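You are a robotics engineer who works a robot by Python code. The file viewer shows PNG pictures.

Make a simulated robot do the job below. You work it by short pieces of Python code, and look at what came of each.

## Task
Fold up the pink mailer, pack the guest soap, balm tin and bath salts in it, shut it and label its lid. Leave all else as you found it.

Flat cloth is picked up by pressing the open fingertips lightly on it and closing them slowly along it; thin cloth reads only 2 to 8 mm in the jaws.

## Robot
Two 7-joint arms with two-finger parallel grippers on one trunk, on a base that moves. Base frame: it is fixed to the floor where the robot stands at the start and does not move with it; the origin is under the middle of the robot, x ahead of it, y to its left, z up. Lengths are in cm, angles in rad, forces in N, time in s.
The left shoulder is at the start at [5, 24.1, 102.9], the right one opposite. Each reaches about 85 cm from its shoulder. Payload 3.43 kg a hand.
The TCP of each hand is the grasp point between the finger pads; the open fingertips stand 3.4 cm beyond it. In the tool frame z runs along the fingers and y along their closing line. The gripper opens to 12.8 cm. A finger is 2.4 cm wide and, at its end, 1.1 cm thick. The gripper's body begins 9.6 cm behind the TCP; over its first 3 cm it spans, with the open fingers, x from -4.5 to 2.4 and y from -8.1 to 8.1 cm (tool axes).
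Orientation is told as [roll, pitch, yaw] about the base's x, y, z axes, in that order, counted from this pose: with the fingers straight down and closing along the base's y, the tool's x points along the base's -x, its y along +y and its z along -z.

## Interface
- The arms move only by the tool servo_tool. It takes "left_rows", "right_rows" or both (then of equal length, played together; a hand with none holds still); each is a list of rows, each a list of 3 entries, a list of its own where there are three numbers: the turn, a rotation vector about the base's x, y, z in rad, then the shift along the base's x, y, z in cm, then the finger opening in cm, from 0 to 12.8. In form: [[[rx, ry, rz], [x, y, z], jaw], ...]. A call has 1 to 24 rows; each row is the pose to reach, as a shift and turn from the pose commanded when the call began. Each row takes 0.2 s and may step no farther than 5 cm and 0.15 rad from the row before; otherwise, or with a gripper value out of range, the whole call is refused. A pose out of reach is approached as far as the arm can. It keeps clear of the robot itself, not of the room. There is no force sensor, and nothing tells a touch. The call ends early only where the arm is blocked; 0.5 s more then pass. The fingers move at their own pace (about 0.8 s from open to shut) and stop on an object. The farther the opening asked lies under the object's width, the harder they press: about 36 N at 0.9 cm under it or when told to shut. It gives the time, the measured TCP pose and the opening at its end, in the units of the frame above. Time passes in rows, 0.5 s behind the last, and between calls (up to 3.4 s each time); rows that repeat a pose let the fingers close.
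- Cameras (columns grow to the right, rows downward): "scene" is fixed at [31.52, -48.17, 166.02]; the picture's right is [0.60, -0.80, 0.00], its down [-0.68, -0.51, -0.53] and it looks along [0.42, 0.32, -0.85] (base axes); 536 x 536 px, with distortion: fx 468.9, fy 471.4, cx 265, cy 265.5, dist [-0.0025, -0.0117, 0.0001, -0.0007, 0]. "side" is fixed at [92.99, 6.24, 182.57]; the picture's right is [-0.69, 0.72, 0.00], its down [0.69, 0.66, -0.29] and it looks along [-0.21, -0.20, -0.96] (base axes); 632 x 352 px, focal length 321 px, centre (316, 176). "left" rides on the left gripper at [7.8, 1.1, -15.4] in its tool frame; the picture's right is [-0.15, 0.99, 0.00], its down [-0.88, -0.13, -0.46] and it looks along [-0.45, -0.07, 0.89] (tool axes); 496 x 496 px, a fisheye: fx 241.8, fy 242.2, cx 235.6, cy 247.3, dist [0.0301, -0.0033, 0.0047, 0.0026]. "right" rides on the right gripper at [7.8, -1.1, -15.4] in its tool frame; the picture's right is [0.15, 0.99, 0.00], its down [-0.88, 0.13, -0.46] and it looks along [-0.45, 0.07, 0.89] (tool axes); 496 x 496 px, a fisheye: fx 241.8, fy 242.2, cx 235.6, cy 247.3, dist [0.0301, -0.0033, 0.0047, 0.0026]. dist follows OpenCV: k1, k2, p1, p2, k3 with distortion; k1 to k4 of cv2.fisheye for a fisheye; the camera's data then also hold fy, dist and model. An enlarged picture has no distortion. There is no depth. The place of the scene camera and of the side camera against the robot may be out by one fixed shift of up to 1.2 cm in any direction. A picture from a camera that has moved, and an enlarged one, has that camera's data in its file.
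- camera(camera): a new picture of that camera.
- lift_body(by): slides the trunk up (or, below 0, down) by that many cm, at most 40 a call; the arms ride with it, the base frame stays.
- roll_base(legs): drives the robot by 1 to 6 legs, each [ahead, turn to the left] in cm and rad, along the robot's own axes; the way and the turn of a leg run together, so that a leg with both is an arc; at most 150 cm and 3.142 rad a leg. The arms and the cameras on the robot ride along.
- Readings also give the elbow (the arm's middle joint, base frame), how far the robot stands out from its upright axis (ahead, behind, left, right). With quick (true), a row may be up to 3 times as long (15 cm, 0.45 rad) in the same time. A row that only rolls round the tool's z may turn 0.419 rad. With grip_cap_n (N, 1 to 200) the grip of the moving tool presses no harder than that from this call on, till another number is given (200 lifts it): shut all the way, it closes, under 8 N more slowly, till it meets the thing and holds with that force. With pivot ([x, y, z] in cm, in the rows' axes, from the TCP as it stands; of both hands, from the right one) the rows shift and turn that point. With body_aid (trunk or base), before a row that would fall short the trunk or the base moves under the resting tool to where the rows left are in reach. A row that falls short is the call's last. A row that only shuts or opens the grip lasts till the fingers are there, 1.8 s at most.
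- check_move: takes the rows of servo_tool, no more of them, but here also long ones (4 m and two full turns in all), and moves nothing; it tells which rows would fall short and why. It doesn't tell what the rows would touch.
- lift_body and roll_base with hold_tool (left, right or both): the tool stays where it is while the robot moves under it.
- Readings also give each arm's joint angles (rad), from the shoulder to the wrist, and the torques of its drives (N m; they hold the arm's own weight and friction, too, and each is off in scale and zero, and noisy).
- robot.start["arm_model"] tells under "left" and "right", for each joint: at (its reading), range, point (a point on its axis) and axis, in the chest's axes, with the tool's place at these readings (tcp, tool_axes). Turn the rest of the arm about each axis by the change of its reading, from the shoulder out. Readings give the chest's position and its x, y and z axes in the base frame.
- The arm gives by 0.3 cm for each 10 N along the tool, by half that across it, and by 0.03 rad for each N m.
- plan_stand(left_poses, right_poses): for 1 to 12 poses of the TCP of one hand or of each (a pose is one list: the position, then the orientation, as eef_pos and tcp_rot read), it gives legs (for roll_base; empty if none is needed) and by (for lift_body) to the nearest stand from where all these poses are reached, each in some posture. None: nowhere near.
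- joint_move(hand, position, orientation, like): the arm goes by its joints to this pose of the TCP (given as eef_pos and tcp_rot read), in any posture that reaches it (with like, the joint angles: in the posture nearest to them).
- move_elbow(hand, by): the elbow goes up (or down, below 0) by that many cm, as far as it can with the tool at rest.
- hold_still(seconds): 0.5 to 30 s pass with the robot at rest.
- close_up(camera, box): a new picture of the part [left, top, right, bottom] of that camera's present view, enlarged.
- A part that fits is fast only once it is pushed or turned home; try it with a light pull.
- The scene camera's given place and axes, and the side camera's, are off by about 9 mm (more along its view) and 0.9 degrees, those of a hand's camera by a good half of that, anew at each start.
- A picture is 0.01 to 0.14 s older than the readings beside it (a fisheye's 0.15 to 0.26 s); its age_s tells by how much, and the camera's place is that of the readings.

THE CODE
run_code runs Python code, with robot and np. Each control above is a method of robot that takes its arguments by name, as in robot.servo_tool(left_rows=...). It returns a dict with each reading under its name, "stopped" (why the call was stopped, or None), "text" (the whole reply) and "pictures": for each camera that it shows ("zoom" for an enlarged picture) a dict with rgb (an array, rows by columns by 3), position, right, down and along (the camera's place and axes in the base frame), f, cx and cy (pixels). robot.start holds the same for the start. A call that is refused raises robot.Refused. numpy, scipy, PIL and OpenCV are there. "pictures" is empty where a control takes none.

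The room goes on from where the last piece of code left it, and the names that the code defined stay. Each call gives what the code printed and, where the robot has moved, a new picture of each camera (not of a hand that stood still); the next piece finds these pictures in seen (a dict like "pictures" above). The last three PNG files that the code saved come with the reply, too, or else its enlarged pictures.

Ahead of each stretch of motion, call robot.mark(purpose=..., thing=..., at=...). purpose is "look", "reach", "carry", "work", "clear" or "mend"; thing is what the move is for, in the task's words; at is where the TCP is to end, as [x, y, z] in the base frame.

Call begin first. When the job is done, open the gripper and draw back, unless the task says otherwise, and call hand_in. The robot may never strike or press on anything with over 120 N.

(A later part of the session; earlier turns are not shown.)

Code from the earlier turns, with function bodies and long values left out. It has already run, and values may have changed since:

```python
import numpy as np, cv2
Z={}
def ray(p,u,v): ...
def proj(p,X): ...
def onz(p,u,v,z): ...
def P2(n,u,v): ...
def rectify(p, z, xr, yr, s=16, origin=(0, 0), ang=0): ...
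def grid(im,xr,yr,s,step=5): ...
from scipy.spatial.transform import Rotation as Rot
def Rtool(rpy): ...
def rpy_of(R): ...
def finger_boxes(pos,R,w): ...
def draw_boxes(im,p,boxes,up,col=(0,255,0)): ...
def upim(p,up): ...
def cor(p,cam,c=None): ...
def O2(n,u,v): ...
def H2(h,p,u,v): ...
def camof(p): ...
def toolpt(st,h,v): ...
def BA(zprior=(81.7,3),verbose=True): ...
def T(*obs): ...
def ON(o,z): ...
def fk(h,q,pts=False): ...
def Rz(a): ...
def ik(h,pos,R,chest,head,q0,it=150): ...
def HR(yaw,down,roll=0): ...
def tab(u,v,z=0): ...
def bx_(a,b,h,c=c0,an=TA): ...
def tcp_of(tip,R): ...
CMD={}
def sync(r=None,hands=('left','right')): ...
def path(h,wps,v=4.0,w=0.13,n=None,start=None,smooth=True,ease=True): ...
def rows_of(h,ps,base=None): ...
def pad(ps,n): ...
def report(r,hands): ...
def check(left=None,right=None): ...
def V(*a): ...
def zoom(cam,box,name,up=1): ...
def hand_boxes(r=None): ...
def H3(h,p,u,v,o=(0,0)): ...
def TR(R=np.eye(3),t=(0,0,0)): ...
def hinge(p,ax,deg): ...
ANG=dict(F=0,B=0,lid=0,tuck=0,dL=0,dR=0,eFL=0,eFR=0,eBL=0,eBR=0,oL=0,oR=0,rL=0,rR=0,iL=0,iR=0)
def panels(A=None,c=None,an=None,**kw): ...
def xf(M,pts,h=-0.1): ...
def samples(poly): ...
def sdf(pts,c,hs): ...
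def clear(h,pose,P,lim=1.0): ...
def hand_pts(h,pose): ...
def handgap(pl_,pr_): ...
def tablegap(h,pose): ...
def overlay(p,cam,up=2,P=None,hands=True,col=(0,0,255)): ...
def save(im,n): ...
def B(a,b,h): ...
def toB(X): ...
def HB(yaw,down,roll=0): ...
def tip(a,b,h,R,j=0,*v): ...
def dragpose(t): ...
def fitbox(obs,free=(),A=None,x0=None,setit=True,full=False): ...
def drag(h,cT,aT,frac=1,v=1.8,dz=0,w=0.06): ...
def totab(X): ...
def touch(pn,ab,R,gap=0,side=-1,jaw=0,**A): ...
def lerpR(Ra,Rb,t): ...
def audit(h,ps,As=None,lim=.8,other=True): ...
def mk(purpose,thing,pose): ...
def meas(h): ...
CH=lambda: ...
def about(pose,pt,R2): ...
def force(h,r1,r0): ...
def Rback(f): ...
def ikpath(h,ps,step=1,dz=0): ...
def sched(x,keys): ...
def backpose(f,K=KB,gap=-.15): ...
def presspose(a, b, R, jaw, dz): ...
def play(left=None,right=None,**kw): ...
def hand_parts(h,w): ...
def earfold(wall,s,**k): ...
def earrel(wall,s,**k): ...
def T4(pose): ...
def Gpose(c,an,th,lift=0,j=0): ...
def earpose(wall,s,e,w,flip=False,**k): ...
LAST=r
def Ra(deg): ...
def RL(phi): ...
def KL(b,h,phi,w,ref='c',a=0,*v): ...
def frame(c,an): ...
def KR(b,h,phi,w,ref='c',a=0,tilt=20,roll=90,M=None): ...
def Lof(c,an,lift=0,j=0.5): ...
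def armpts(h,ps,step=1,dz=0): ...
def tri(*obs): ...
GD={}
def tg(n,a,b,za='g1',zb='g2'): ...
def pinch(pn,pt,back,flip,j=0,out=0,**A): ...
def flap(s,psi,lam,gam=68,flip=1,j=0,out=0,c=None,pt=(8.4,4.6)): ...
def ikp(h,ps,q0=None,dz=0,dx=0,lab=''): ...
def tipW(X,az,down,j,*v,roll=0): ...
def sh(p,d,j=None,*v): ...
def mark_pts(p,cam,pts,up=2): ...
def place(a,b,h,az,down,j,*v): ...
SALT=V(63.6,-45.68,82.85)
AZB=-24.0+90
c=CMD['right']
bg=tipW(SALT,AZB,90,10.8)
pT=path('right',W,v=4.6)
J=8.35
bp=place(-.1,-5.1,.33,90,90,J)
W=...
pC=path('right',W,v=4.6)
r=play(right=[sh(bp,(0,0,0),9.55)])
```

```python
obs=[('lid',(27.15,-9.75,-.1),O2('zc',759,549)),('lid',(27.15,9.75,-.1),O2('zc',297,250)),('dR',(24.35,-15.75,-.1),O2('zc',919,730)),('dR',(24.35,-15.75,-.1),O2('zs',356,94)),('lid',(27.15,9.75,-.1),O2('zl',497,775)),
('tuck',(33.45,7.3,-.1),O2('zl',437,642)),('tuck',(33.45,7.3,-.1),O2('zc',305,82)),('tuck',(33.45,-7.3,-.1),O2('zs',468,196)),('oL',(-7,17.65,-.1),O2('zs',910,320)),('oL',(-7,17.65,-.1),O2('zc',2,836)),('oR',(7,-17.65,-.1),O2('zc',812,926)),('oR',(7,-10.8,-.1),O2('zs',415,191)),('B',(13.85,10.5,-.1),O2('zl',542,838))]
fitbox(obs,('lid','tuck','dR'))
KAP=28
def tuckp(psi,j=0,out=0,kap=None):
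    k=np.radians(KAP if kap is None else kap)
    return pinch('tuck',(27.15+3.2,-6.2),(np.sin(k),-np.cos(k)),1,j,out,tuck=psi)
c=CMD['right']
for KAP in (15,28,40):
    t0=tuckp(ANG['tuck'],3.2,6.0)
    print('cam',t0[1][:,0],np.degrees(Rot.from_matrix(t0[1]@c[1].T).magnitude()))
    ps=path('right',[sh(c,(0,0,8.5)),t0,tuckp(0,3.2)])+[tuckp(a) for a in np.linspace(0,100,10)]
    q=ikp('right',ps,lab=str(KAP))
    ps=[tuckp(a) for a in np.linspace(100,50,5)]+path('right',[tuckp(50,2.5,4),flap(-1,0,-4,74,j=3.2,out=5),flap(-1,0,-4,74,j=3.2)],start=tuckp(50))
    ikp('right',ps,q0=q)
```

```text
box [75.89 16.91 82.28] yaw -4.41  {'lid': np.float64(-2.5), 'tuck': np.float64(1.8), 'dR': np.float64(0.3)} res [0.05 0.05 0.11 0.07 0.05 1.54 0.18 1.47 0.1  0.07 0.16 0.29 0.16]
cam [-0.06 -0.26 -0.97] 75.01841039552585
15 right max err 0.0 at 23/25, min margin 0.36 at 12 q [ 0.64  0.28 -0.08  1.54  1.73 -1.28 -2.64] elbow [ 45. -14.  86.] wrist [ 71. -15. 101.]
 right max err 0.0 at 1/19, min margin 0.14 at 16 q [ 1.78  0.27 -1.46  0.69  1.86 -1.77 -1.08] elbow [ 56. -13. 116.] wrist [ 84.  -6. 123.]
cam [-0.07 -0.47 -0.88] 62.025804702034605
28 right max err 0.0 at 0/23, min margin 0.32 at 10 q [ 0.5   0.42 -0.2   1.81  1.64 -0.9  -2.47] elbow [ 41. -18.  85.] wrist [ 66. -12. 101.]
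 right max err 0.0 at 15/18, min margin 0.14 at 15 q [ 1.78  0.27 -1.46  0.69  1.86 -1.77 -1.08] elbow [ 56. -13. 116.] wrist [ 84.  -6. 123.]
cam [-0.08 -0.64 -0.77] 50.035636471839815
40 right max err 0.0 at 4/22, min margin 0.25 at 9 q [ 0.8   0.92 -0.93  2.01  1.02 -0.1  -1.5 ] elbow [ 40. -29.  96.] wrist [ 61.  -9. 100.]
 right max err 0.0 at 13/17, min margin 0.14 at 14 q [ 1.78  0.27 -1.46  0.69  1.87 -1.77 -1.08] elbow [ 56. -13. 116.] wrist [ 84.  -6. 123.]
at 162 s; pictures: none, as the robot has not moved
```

```python
obs=[o for i,o in enumerate(obs) if i not in (5,7)]
fitbox(obs,('lid','tuck','dR'))
KAP=25
c=CMD['right']; T0=ANG['tuck']
t0=tuckp(T0,3.2,5.6); tg_=tuckp(T0,3.2)
Rm=lerpR(c[1],t0[1],.3); Rm2=lerpR(c[1],t0[1],.75)
W=[sh(c,(0,0,7.6),9.55,2.8),tip(-.3,-8,14.5,Rm,6.5),tip(2.8,-12,23.3,Rm2,3.5),t0+(2.5,),tg_+(2.0,)]
pA=path('right',W); print(len(pA))
audit('right',pA,lim=1.5)
pF=path('right',[tuckp(a) for a in np.linspace(T0,101,12)[1:]],start=tuckp(T0),w=.14,smooth=False); print(len(pF))
check(right=(pA+pF)[1::2])
audit('right',pF[::3],As=[dict(tuck=a) for a in np.linspace(4,101,len(pF))[::3]],lim=2.5)
```

```text
box [75.89 16.9  82.28] yaw -4.38  {'lid': np.float64(-2.4), 'tuck': np.float64(3.0), 'dR': np.float64(0.4)} res [0.05 0.04 0.11 0.07 0.06 0.13 0.09 0.06 0.15 0.29 0.16]
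16
0 [-0.1 -5.   1.9] [(0.42, 'fing+', 'F'), (0.66, 'fing-', 'B'), (0.68, 'fing-', 'lid'), (0.85, 'tip+', 'F')]  
1 [-0.1 -5.   4.6] [(0.81, 'fing-', 'lid'), (0.93, 'tip+', 'F'), (1.16, 'tip-', 'B'), (1.22, 'body', 'lid')]  
2 [-0.1 -5.   7.2] [(0.99, 'fing-', 'lid'), (1.04, 'tip+', 'F'), (1.25, 'tip-', 'lid'), (1.26, 'tip-', 'B')]  
3 [-0.2 -5.2  9.6] [(1.47, 'body', 'tuck')]  
4 [-0.3 -6.5 12.1] []  
5 [-0.3 -7.9 14.4] []  
6 [-0.  -9.1 16.7] []  
7 [  0.7 -10.5  19.1] []  
8 [  1.6 -11.6  21.3] []  
9 [  2.6 -12.   23.1] []  
10 [  4.6 -11.8  24.3] []  
11 [  7.5 -11.4  25.4] []  
12 [  8.2 -11.1  25.6] []  
13 [ 8.2 -9.7 25.1] [(1.46, 'tip+', 'tuck')]  
14 [ 8.1 -7.4 24. ] [(1.43, 'tip+', 'tuck')]  
15 [ 8.  -6.2 23.3] [(1.5, 'tip+', 'tuck'), (1.5, 'tip-', 'tuck')]  
14
15 rows: every row is in reach
0 [ 7.8 -6.2 23.3] [(-0.39, 'tip-', 'tuck'), (0.03, 'tip+', 'tuck'), (0.78, 'fing-', 'tuck'), (0.83, 'fing+', 'tuck')]  
1 [ 6.6 -6.2 23. ] [(-0.41, 'tip-', 'tuck'), (0.04, 'tip+', 'tuck'), (0.78, 'fing-', 'tuck'), (0.84, 'fing+', 'tuck')]  
2 [ 5.6 -6.2 22.2] [(-0.43, 'tip-', 'tuck'), (0.05, 'tip+', 'tuck'), (0.78, 'fing-', 'tuck'), (0.85, 'fing+', 'tuck')]  
3 [ 5.  -6.2 21.2] [(-0.45, 'tip-', 'tuck'), (0.06, 'tip+', 'tuck'), (0.78, 'fing-', 'tuck'), (0.86, 'fing+', 'tuck')]  
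4 [ 4.8 -6.2 19.9] [(-0.47, 'tip-', 'tuck'), (0.07, 'tip+', 'tuck'), (0.78, 'fing-', 'tuck'), (0.87, 'fing+', 'tuck')]
at 162 s; pictures: scene, side
```

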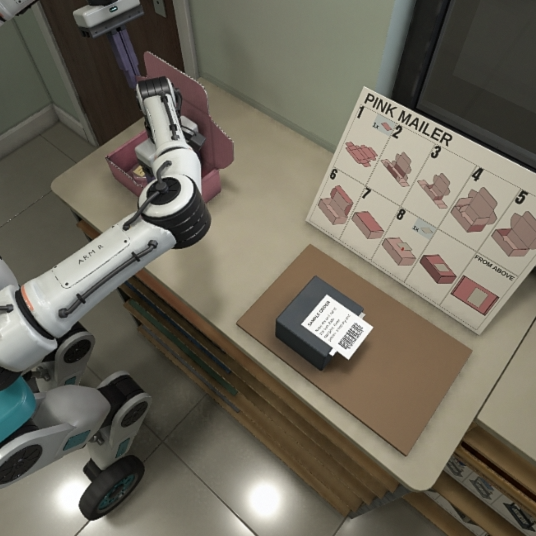

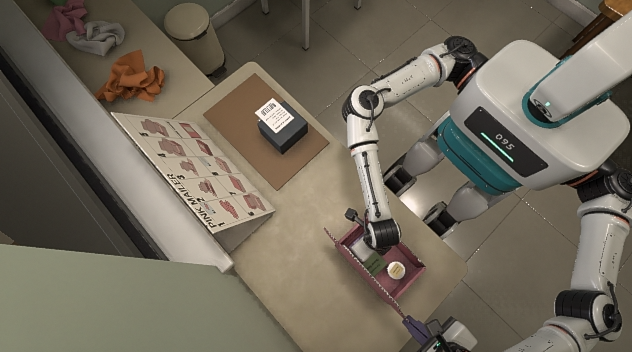

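```python
mk('reach','tuck flap of the mailer',tg_); rb=LAST
r=play(right=pA)
zoom('right',[160,130,330,300],'zr'); save(overlay(Z['zr'],'right',2),'a')
zoom('side',[300,200,440,345],'zs'); save(overlay(Z['zs'],'side',2),'b')
```

```text
t 165.1 rows 16
left tcp [ 85.03  31.65 100.6 ] dev [ 0.08  0.07 -0.18] rotdev [-0.1 -0.3  0.2] w 0.19 q [ 1.72  0.37 -1.3   0.81 -1.41  1.81 -1.04] tq [14.04  0.85  2.61  0.6   0.39 -0.29  0.  ]
right tcp [ 83.3    7.32 107.07] dev [0.07 0.29 0.04] rotdev [-0.2  0.1  0. ] w 3.22 q [ 1.58  0.51 -1.25  0.9   2.42 -1.39 -1.16] tq [16.01  0.42  4.92  2.06  0.9   0.35 -0.04]
at 165 s; pictures: scene, right, side, a.png, zs.png, b.png
```

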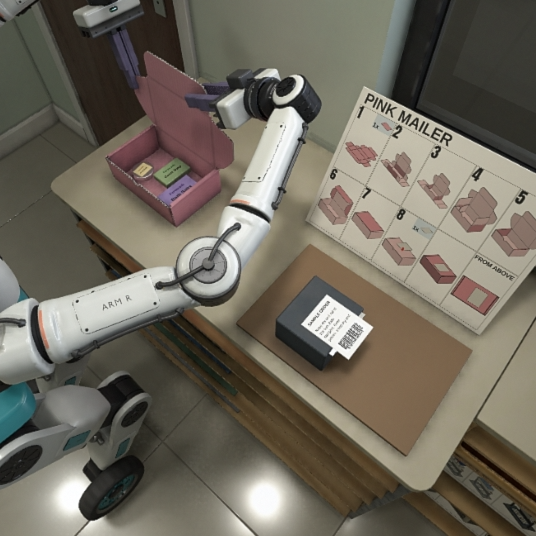

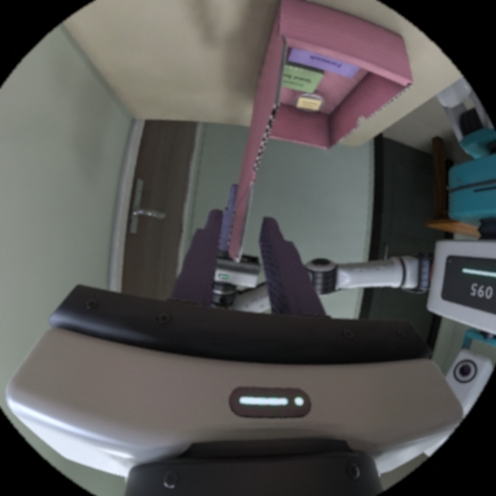

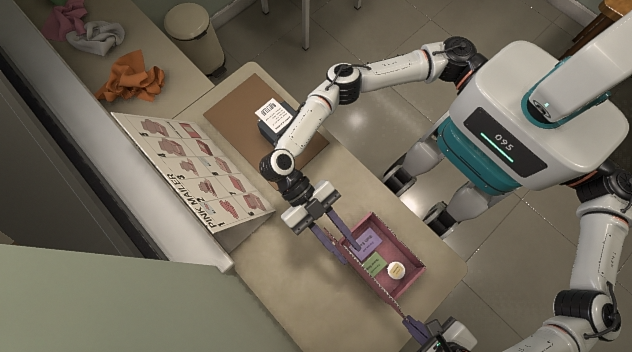

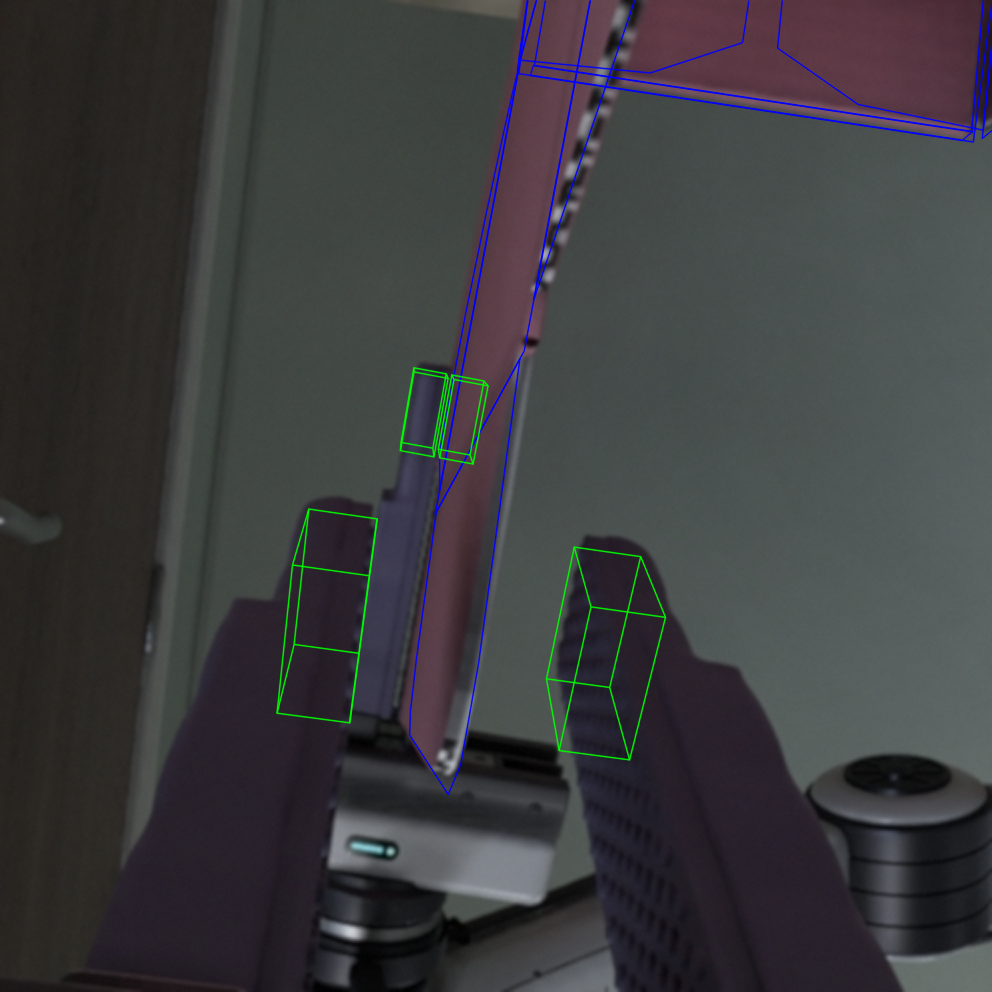

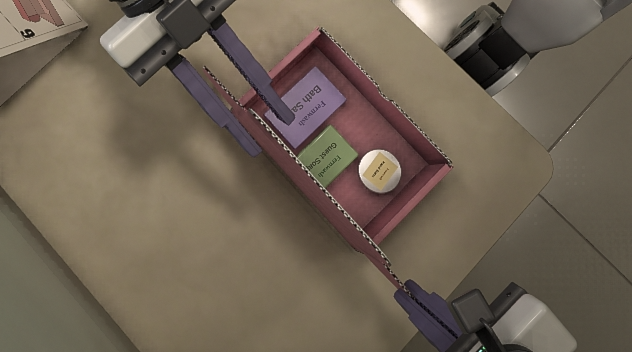

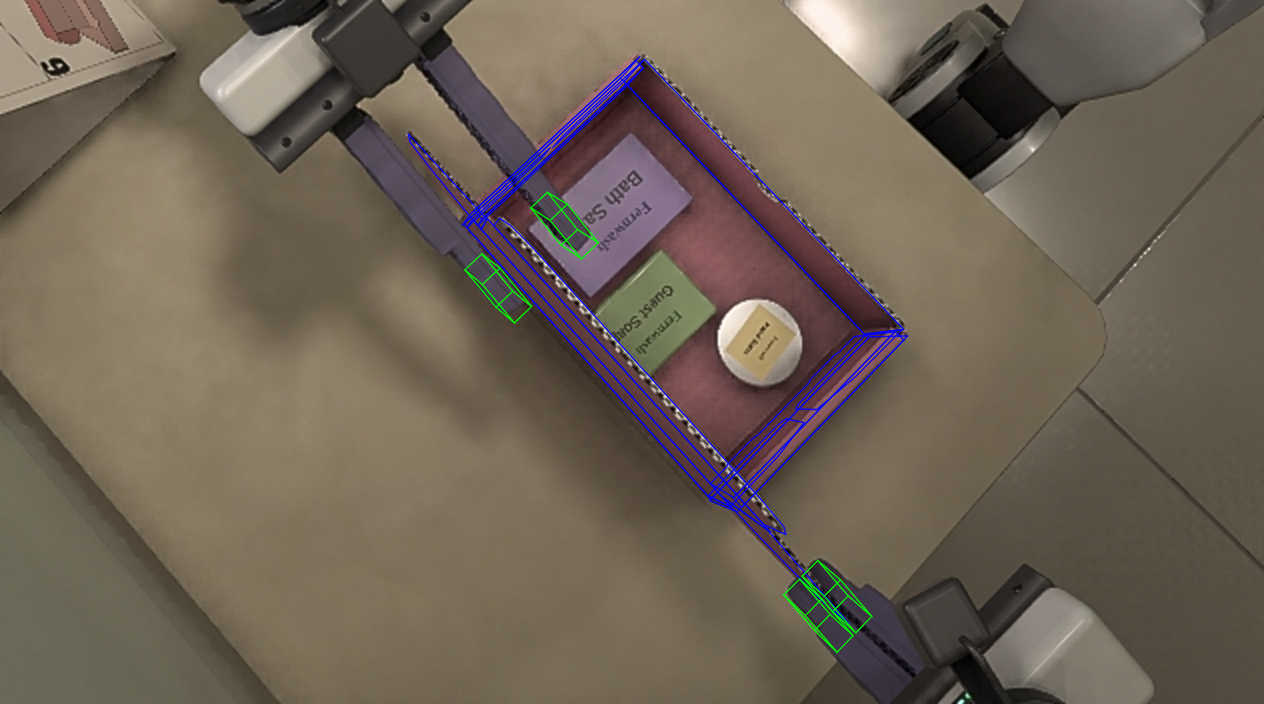

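```python
pF=path('right',[tuckp(a) for a in np.linspace(T0,101,12)[1:]],start=tuckp(T0),w=.135,smooth=False)
check(right=pF)
mk('work','tuck flap of the mailer',pF[-1]); rb=LAST
r=play(right=[tuckp(T0,0)])
r=play(right=pF)
print(force('right',r,rb),force('left',r,rb))
P=panels(tuck=101)
zoom('scene',[90,40,260,230],'zc'); save(overlay(Z['zc'],'scene',2,P=P),'a')
zoom('side',[310,205,440,345],'zs'); save(overlay(Z['zs'],'side',2,P=P),'b')
```

```text
14 rows: every row is in reach
t 165.8 rows 1
left tcp [ 85.03  31.66 100.6 ] dev [ 0.08  0.08 -0.18] rotdev [-0.1 -0.4  0.2] w 0.19 q [ 1.72  0.37 -1.3   0.81 -1.41  1.81 -1.04] tq [14.43  0.21  2.54  0.27  0.34 -0.08 -0.02]
right tcp [ 83.37   7.09 106.93] dev [ 0.14  0.06 -0.1 ] rotdev [-0.1  0.1  0.1] w 0.17 q [ 1.58  0.51 -1.25  0.9   2.42 -1.39 -1.17] tq [16.76 -0.1   4.86  1.69  1.    0.42 -0.17]
t 169.0 rows 14
left tcp [ 84.97  31.5  100.63] dev [ 0.02 -0.08 -0.15] rotdev [-0.1 -0.5  0.1] w 0.19 q [ 1.72  0.37 -1.3   0.81 -1.41  1.81 -1.04] tq [14.62  2.54  2.49 -0.36  0.12  0.19  0.13]
right tcp [ 78.55   7.31 102.01] dev [-0.01 -0.07  0.19] rotdev [ 0.1 -0.4 -0.5] w 0.17 q [ 0.73  0.78 -0.68  1.76  2.23 -0.55 -2.79] tq [10.02  3.32  4.05  3.08  0.26 -0.08 -0.2 ]
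[-4.75 -5.17 -4.37] [-0.54  2.77  1.54]
at 169 s; pictures: scene, right, side, a.png, zs.png, b.png
```

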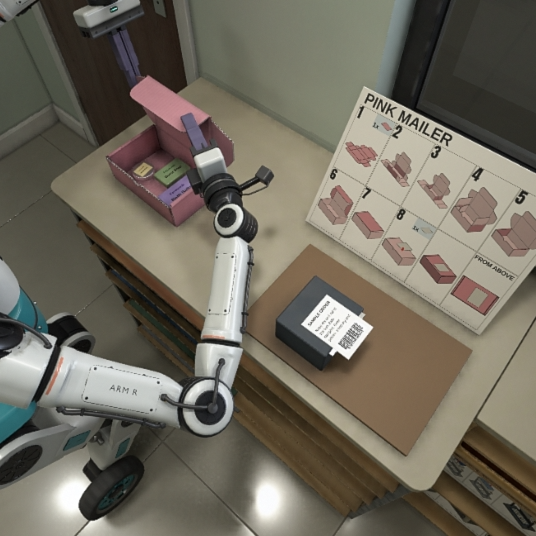

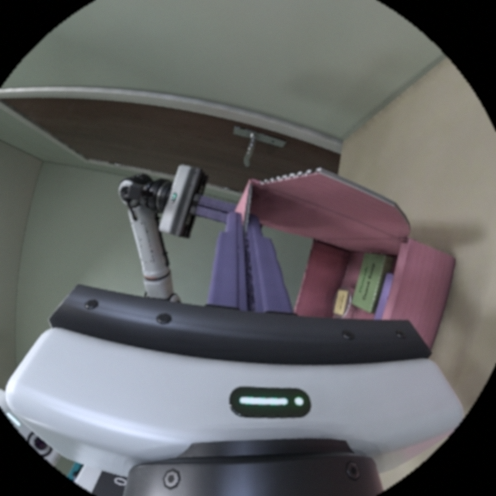

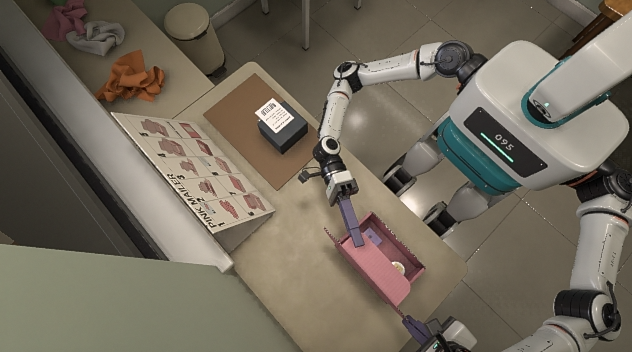

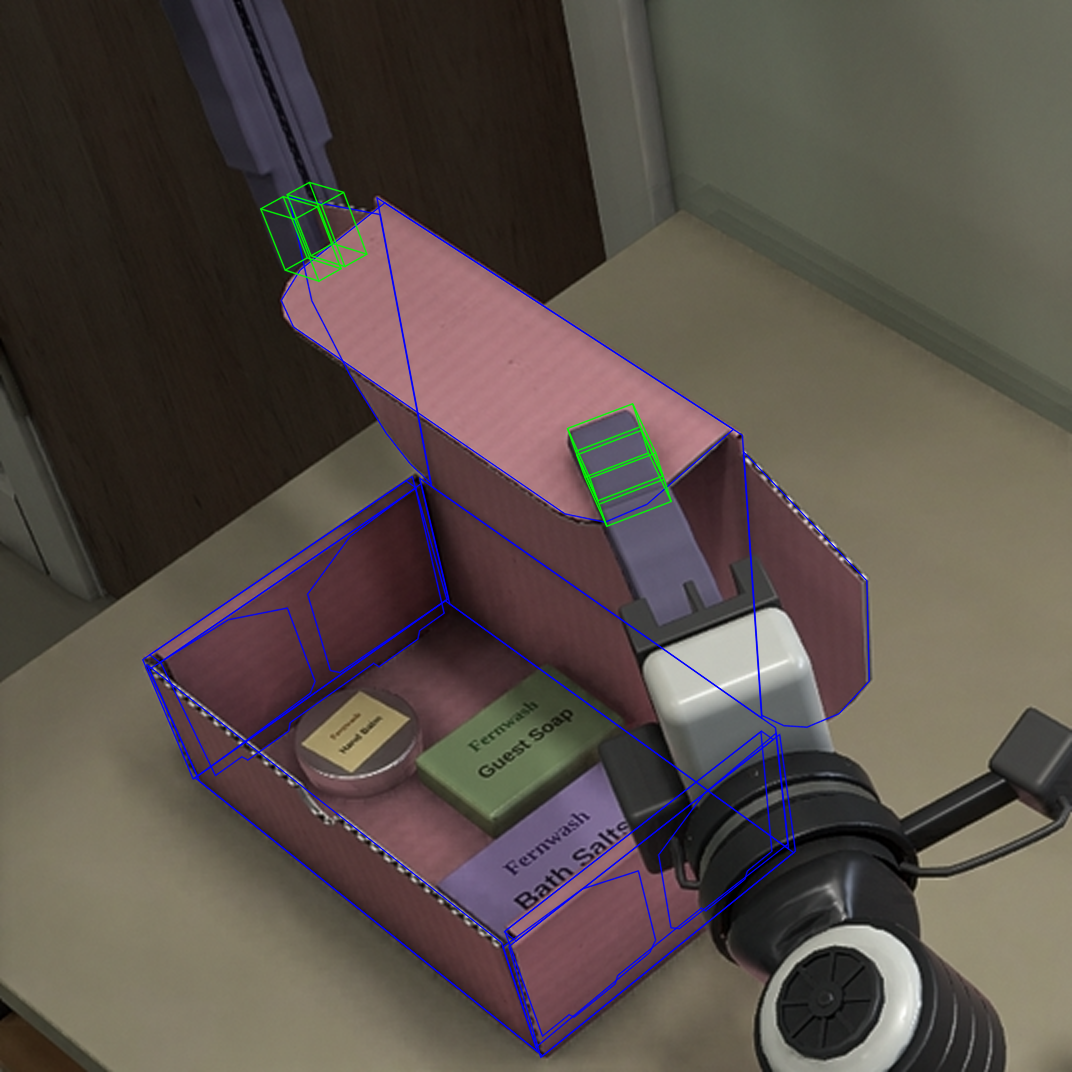

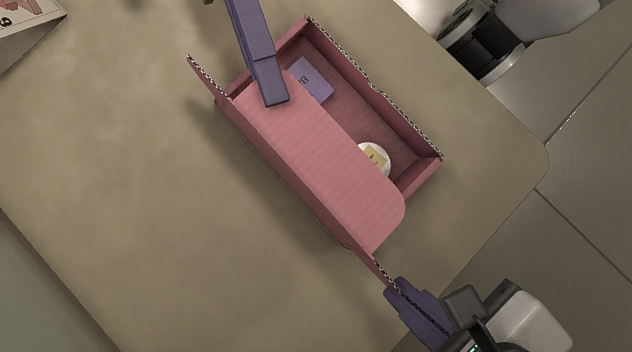

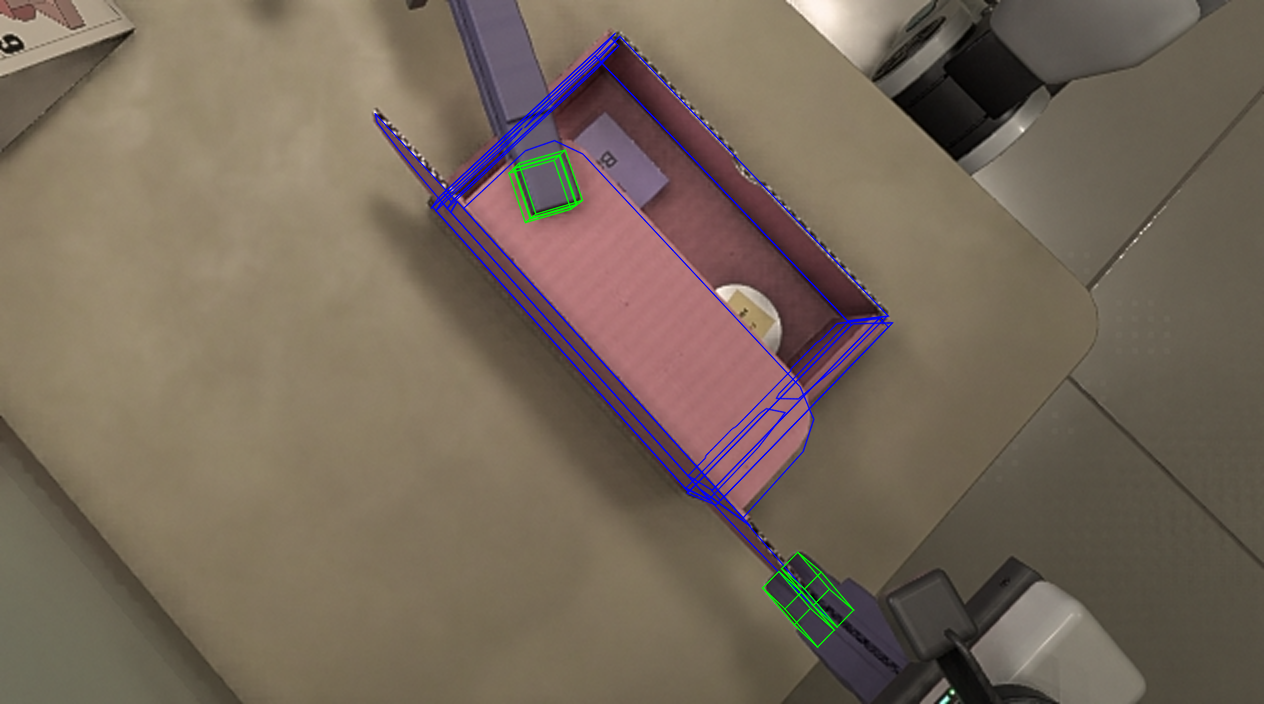

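```python
LAM0=ANG['lid']+ANG['B']-90; print(LAM0)
pB=[tuckp(a,j) for a,j in [(96,0),(88,0),(80,0),(72,0),(64,1.5),(57,2.6),(53,2.6)]]
ANG['tuck']=52
fpre=flap(-1,0,LAM0,74,j=3.2,out=5.2); fgR=flap(-1,0,LAM0,74,j=3.2)
w1=tuckp(52,2.6,4.6)
pB+=path('right',[w1+(2.0,),fpre,fgR+(2.0,)],start=pB[-1],w=.14)
print(len(pB)); audit('right',pB[6:],lim=1.6); check(right=pB)
```

```text
-3.9119725974612862
22
0 [ 5.6 -6.2 22.2] [(1.1, 'tip-', 'tuck'), (1.24, 'tip+', 'tuck'), (1.39, 'fing-', 'tuck'), (1.55, 'fing+', 'tuck')]  
1 [ 5.1 -7.4 22.6] [(1.11, 'tip-', 'tuck'), (1.25, 'tip+', 'tuck')]  
2 [ 4.4 -9.4 23.3] [(1.18, 'tip-', 'tuck'), (1.25, 'tip+', 'tuck')]  
3 [  4.2 -10.5  23.5] []  
4 [  4.5 -11.4  23.1] []  
5 [  5.  -12.2  22.7] []  
6 [  5.6 -12.9  22.3] []  
7 [  6.3 -13.5  21.9] []  
8 [  7.  -14.1  21.5] []  
9 [  7.5 -14.7  21.2] []  
10 [  7.9 -15.1  20.8] []  
11 [  8.1 -15.5  20.5] []  
12 [  8.  -15.8  20.1] []  
13 [  7.9 -15.4  18.6] []  
14 [  7.8 -14.7  16.3] [(1.42, 'tip+', 'dR'), (1.57, 'tip-', 'dR')]  
15 [  7.7 -14.3  15.2] [(1.46, 'tip+', 'dR'), (1.52, 'tip-', 'dR')]  
22 rows: every row is in reach
at 169 s; pictures: scene, side
```

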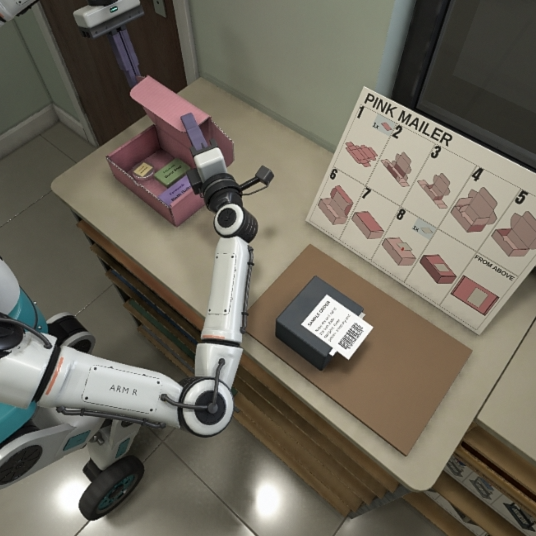

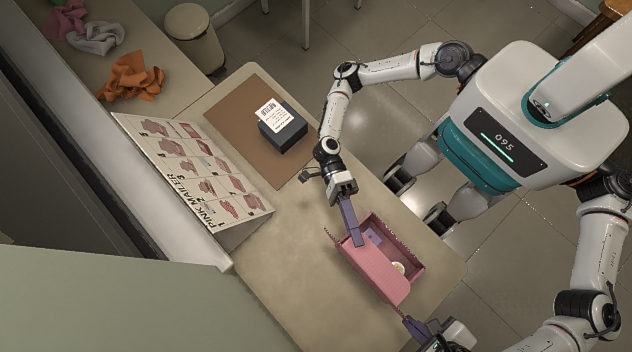

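```python
mk('reach','right dust flap of the mailer',fgR)
r=play(right=pB)
zoom('scene',[90,40,260,230],'zc'); save(overlay(Z['zc'],'scene',2),'a')
zoom('side',[310,205,440,345],'zs'); save(overlay(Z['zs'],'side',2),'b')
zoom('left',[150,20,330,250],'zl'); save(overlay(Z['zl'],'left',2),'c')
```

```text
t 174.0 rows 22
left tcp [ 84.93  31.68 100.49] dev [-0.02  0.1  -0.29] rotdev [ 0.  -0.1  0.2] w 0.19 q [ 1.72  0.37 -1.29  0.8  -1.42  1.82 -1.04] tq [14.38  0.77  2.72  0.33  0.37 -0.24  0.  ]
right tcp [ 82.59   1.09 100.82] dev [0.01 0.04 0.05] rotdev [-0.1  0.1 -0. ] w 3.16 q [ 1.8   0.28 -1.51  0.7   1.91 -1.76 -1.08] tq [16.21 -0.3   3.31  0.52  0.32 -0.11 -0.06]
at 174 s; pictures: scene, right, side, b.png, zl.png, c.png
```

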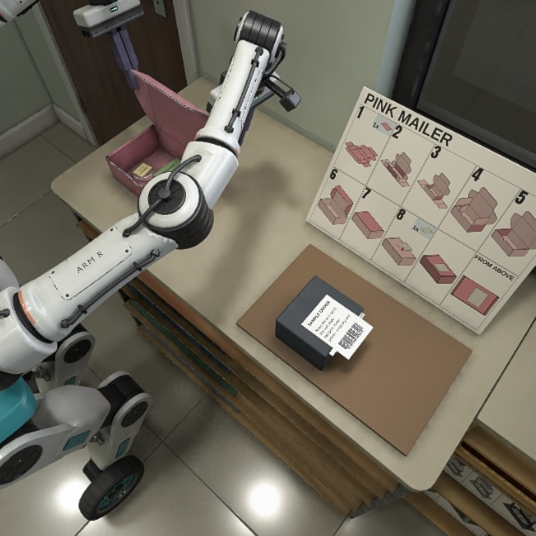

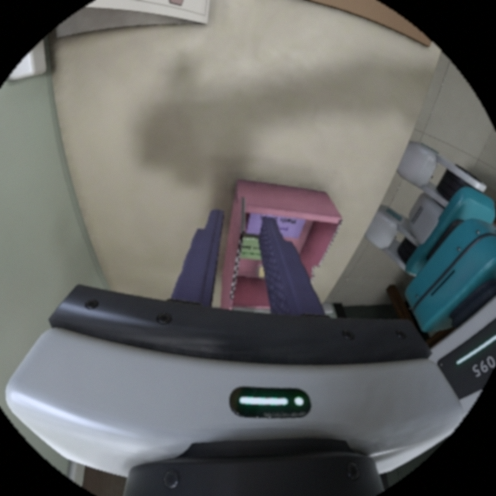

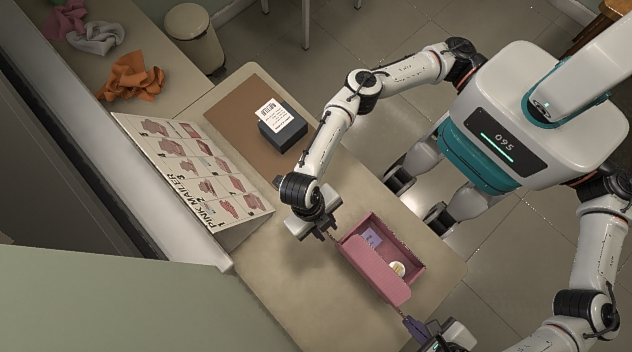

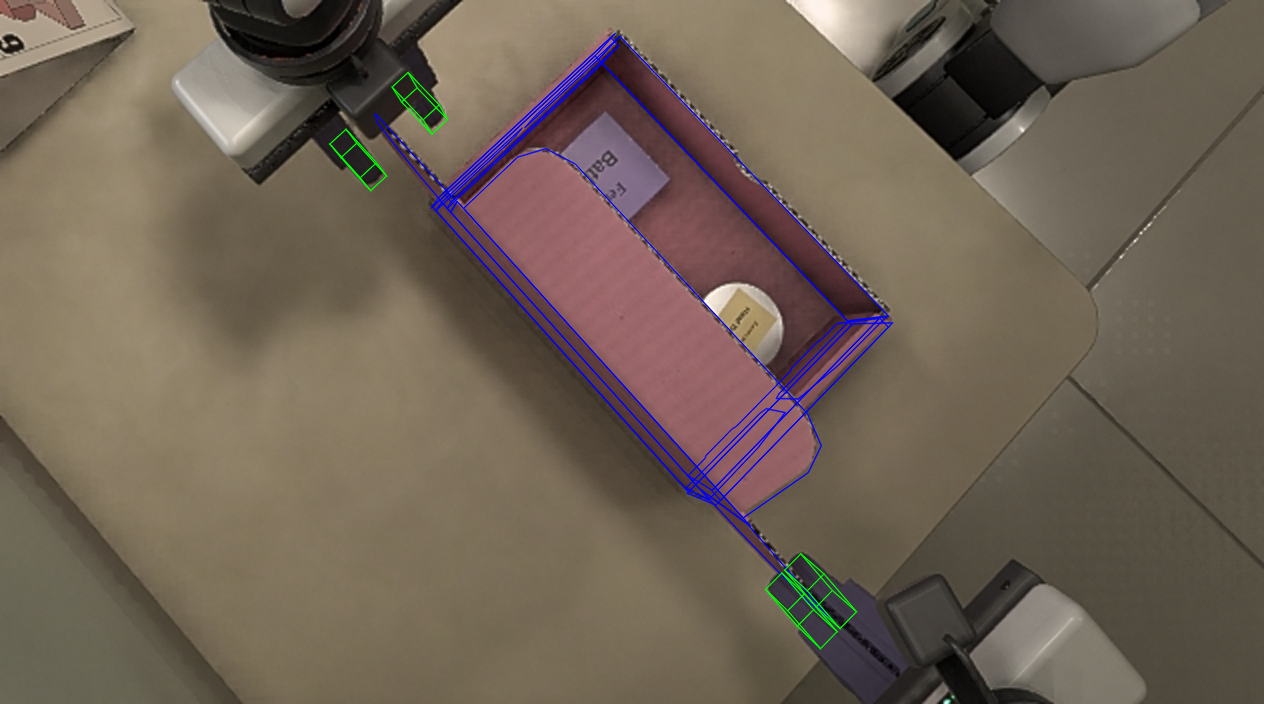

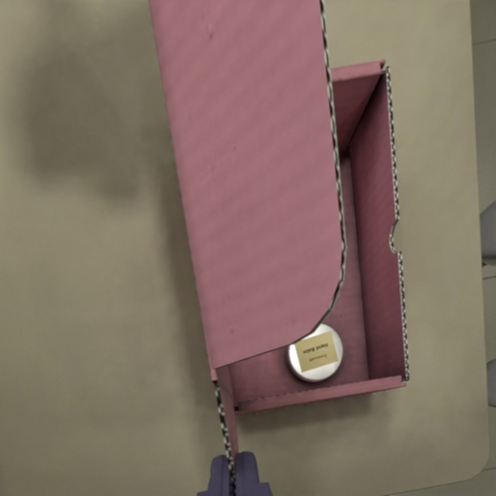

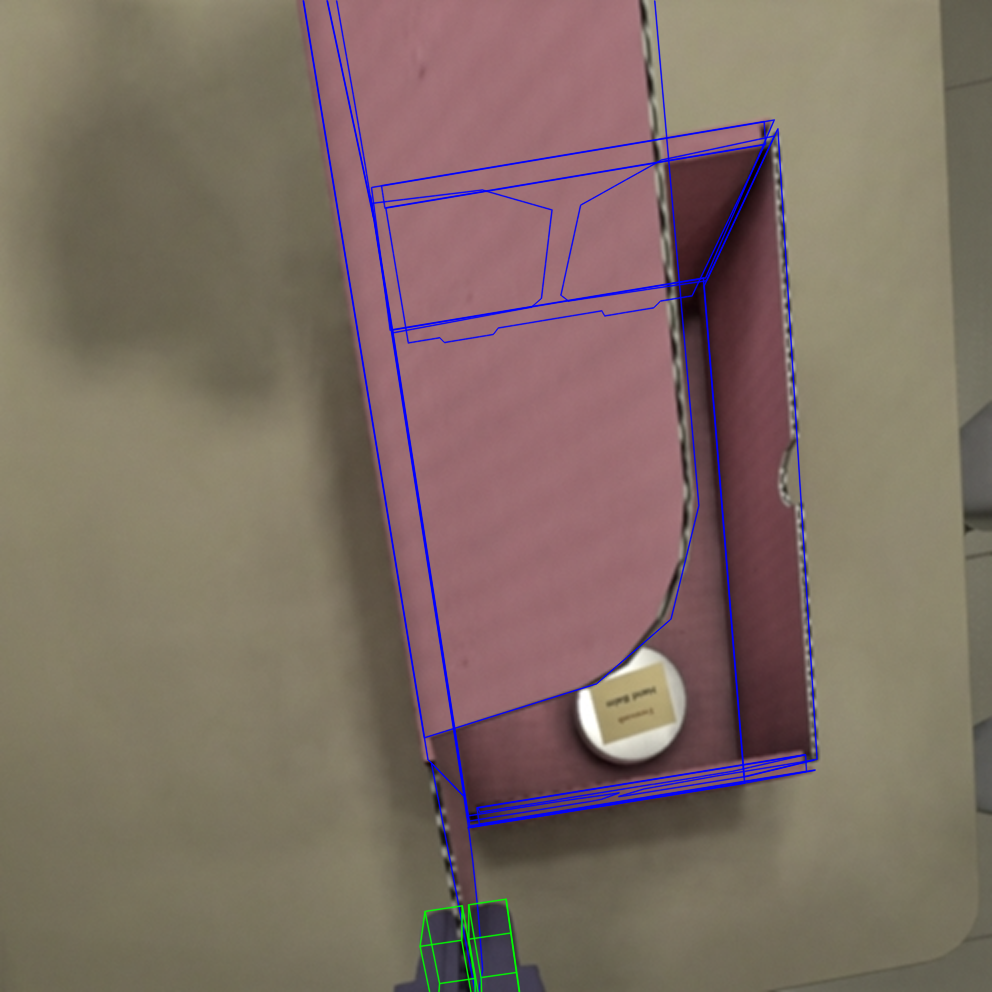

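```python
ANG['tuck']=50
cl=CMD['left']; idl=flap(1,0,LAM0,74); print(cl[0]-idl[0],np.degrees(Rot.from_matrix(cl[1]@idl[1].T).as_rotvec()))
def Mfl(s,psi,lam): n='dL' if s>0 else 'dR'; return panels(**{n:psi,'lid':lam+90-ANG['B']})[n][0]
RELL=np.linalg.inv(Mfl(1,0,LAM0))@TR(cl[1],cl[0])
def flL(psi,lam,j=0): M=Mfl(1,psi,lam)@RELL; return (M[:3,3],M[:3,:3],j)
seq=[(p,LAM0+(p/94)**2*7) for p in [4,11,19,27,35,43,51,59,67,75,82,88,92]]+[(94,l) for l in [7.5,12.5,18,24,30,36,41,45,47]]
pL=[flL(p,l) for p,l in seq]; pR=[flap(-1,p,l,74) for p,l in seq]
for i in range(0,len(seq),3):
    p,l=seq[i]; P=panels(dL=p,dR=p,lid=l+90-ANG['B'])
    print(seq[i],[c for c in clear('left',pL[i],P,1.6) if c[2]!='dL'][:3],[c for c in clear('right',pR[i],P,1.6) if c[2]!='dR'][:3],handgap(pL[i],pR[i]))
ikp('left',pL); ikp('right',pR); check(left=pL,right=pR)
```

```text
[0.03 0.04 0.01] [-0.05 -0.61 -0.48]
(4, np.float64(-3.8992971787197743)) [] [] (23.6, 'cam', 'plug')
(27, np.float64(-3.3344488310511458)) [] [] (21.5, 'cam', 'plug')
(51, np.float64(-1.8514248382942426)) [] [] (16.5, 'body', 'body')
(75, np.float64(0.5442293038515249)) [] [] (9.7, 'body', 'body')
(92, np.float64(2.7933239167985597)) [(1.03, 'fing+', 'tuck'), (1.52, 'fing-', 'tuck')] [(0.99, 'fing+', 'tuck'), (1.51, 'fing-', 'tuck')] (5.4, 'body', 'body')
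(94, 18) [(0.92, 'fing+', 'tuck'), (1.42, 'fing-', 'tuck')] [(0.88, 'fing+', 'tuck'), (1.4, 'fing-', 'tuck')] (4.6, 'body', 'body')
(94, 36) [(0.92, 'fing+', 'tuck'), (1.42, 'fing-', 'tuck')] [(0.88, 'fing+', 'tuck'), (1.4, 'fing-', 'tuck')] (4.6, 'body', 'body')
(94, 47) [(0.92, 'fing+', 'tuck'), (1.31, 'tip-', 'iL'), (1.31, 'tip-', 'rL')] [(0.88, 'fing+', 'tuck'), (1.33, 'tip-', 'rR'), (1.34, 'tip-', 'iR')] (4.6, 'body', 'body')
 left max err 0.0 at 7/22, min margin 0.10 at 21 q [ 1.88  0.46 -2.05  2.41 -2.62  1.68  2.16] elbow [ 60.  53. 116.] wrist [ 50.  28. 104.]
 right max err 0.0 at 3/22, min margin 0.16 at 21 q [ 1.59  0.47 -1.79  2.36  0.4  -1.78  1.93] elbow [ 54. -19. 109.] wrist [ 49.  10. 104.]
22 rows: every row is in reach
at 174 s; pictures: scene, side
```

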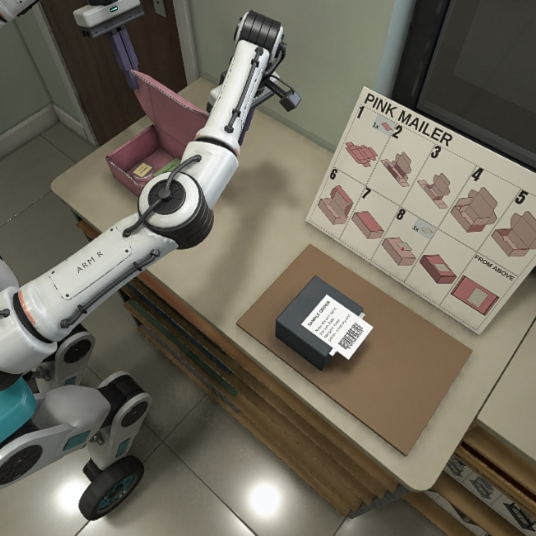

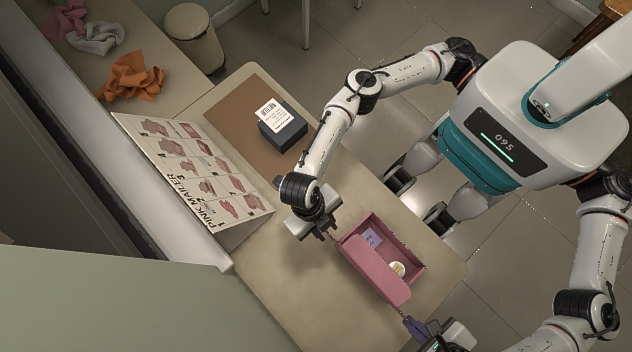

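```python
mk('work','dust flaps of the mailer',pR[13]); rb=LAST
r=play(right=[flap(-1,0,LAM0,74,j=0)])
r=play(left=pL[:14],right=pR[:14])
print(force('right',r,rb),force('left',r,rb))
P=panels(dL=94,dR=94,lid=7.5+90-ANG['B'])
zoom('scene',[90,40,260,230],'zc'); save(overlay(Z['zc'],'scene',2,P=P),'a')
zoom('side',[310,205,440,345],'zs'); save(overlay(Z['zs'],'side',2,P=P),'b')
zoom('right',[170,130,330,290],'zr'); save(upim(Z['zr'],2),'c')
```

```text
t 174.6 rows 1
left tcp [ 84.93  31.68 100.49] dev [-0.02  0.1  -0.29] rotdev [-0.   0.1  0. ] w 0.19 q [ 1.72  0.37 -1.29  0.8  -1.42  1.82 -1.04] tq [14.68  0.13  2.47  0.32  0.37 -0.19  0.01]
right tcp [ 82.62   1.08 100.8 ] dev [0.04 0.03 0.03] rotdev [-0.1 -0.1 -0.2] w 0.16 q [ 1.8   0.28 -1.51  0.7   1.91 -1.75 -1.08] tq [16.19  0.22  3.6   0.93  0.5  -0.06 -0.06]
t 177.9 rows 14
left tcp [76.69 26.29 99.82] dev [ 0.04  0.04 -0.16] rotdev [-0.3  0.1 -0.3] w 0.19 q [ 1.79  0.51 -1.44  1.75 -1.73  1.66  1.29] tq [10.94  0.34  4.32 -1.91 -0.31 -0.22 -0.05]
right tcp [ 75.24   7.51 100.07] dev [-0.02 -0.05  0.09] rotdev [-0.1  0.2  0. ] w 0.16 q [ 2.01  0.43 -1.72  1.7   1.58 -1.45  1.32] tq [12.16 -0.09  5.12 -1.33  0.11 -0.22 -0.03]
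[ 1.56 -0.01 -0.9 ] [ 3.53 -0.04 -1.3 ]
at 178 s; pictures: scene, right, left, side, b.png, zr.png, c.png
```

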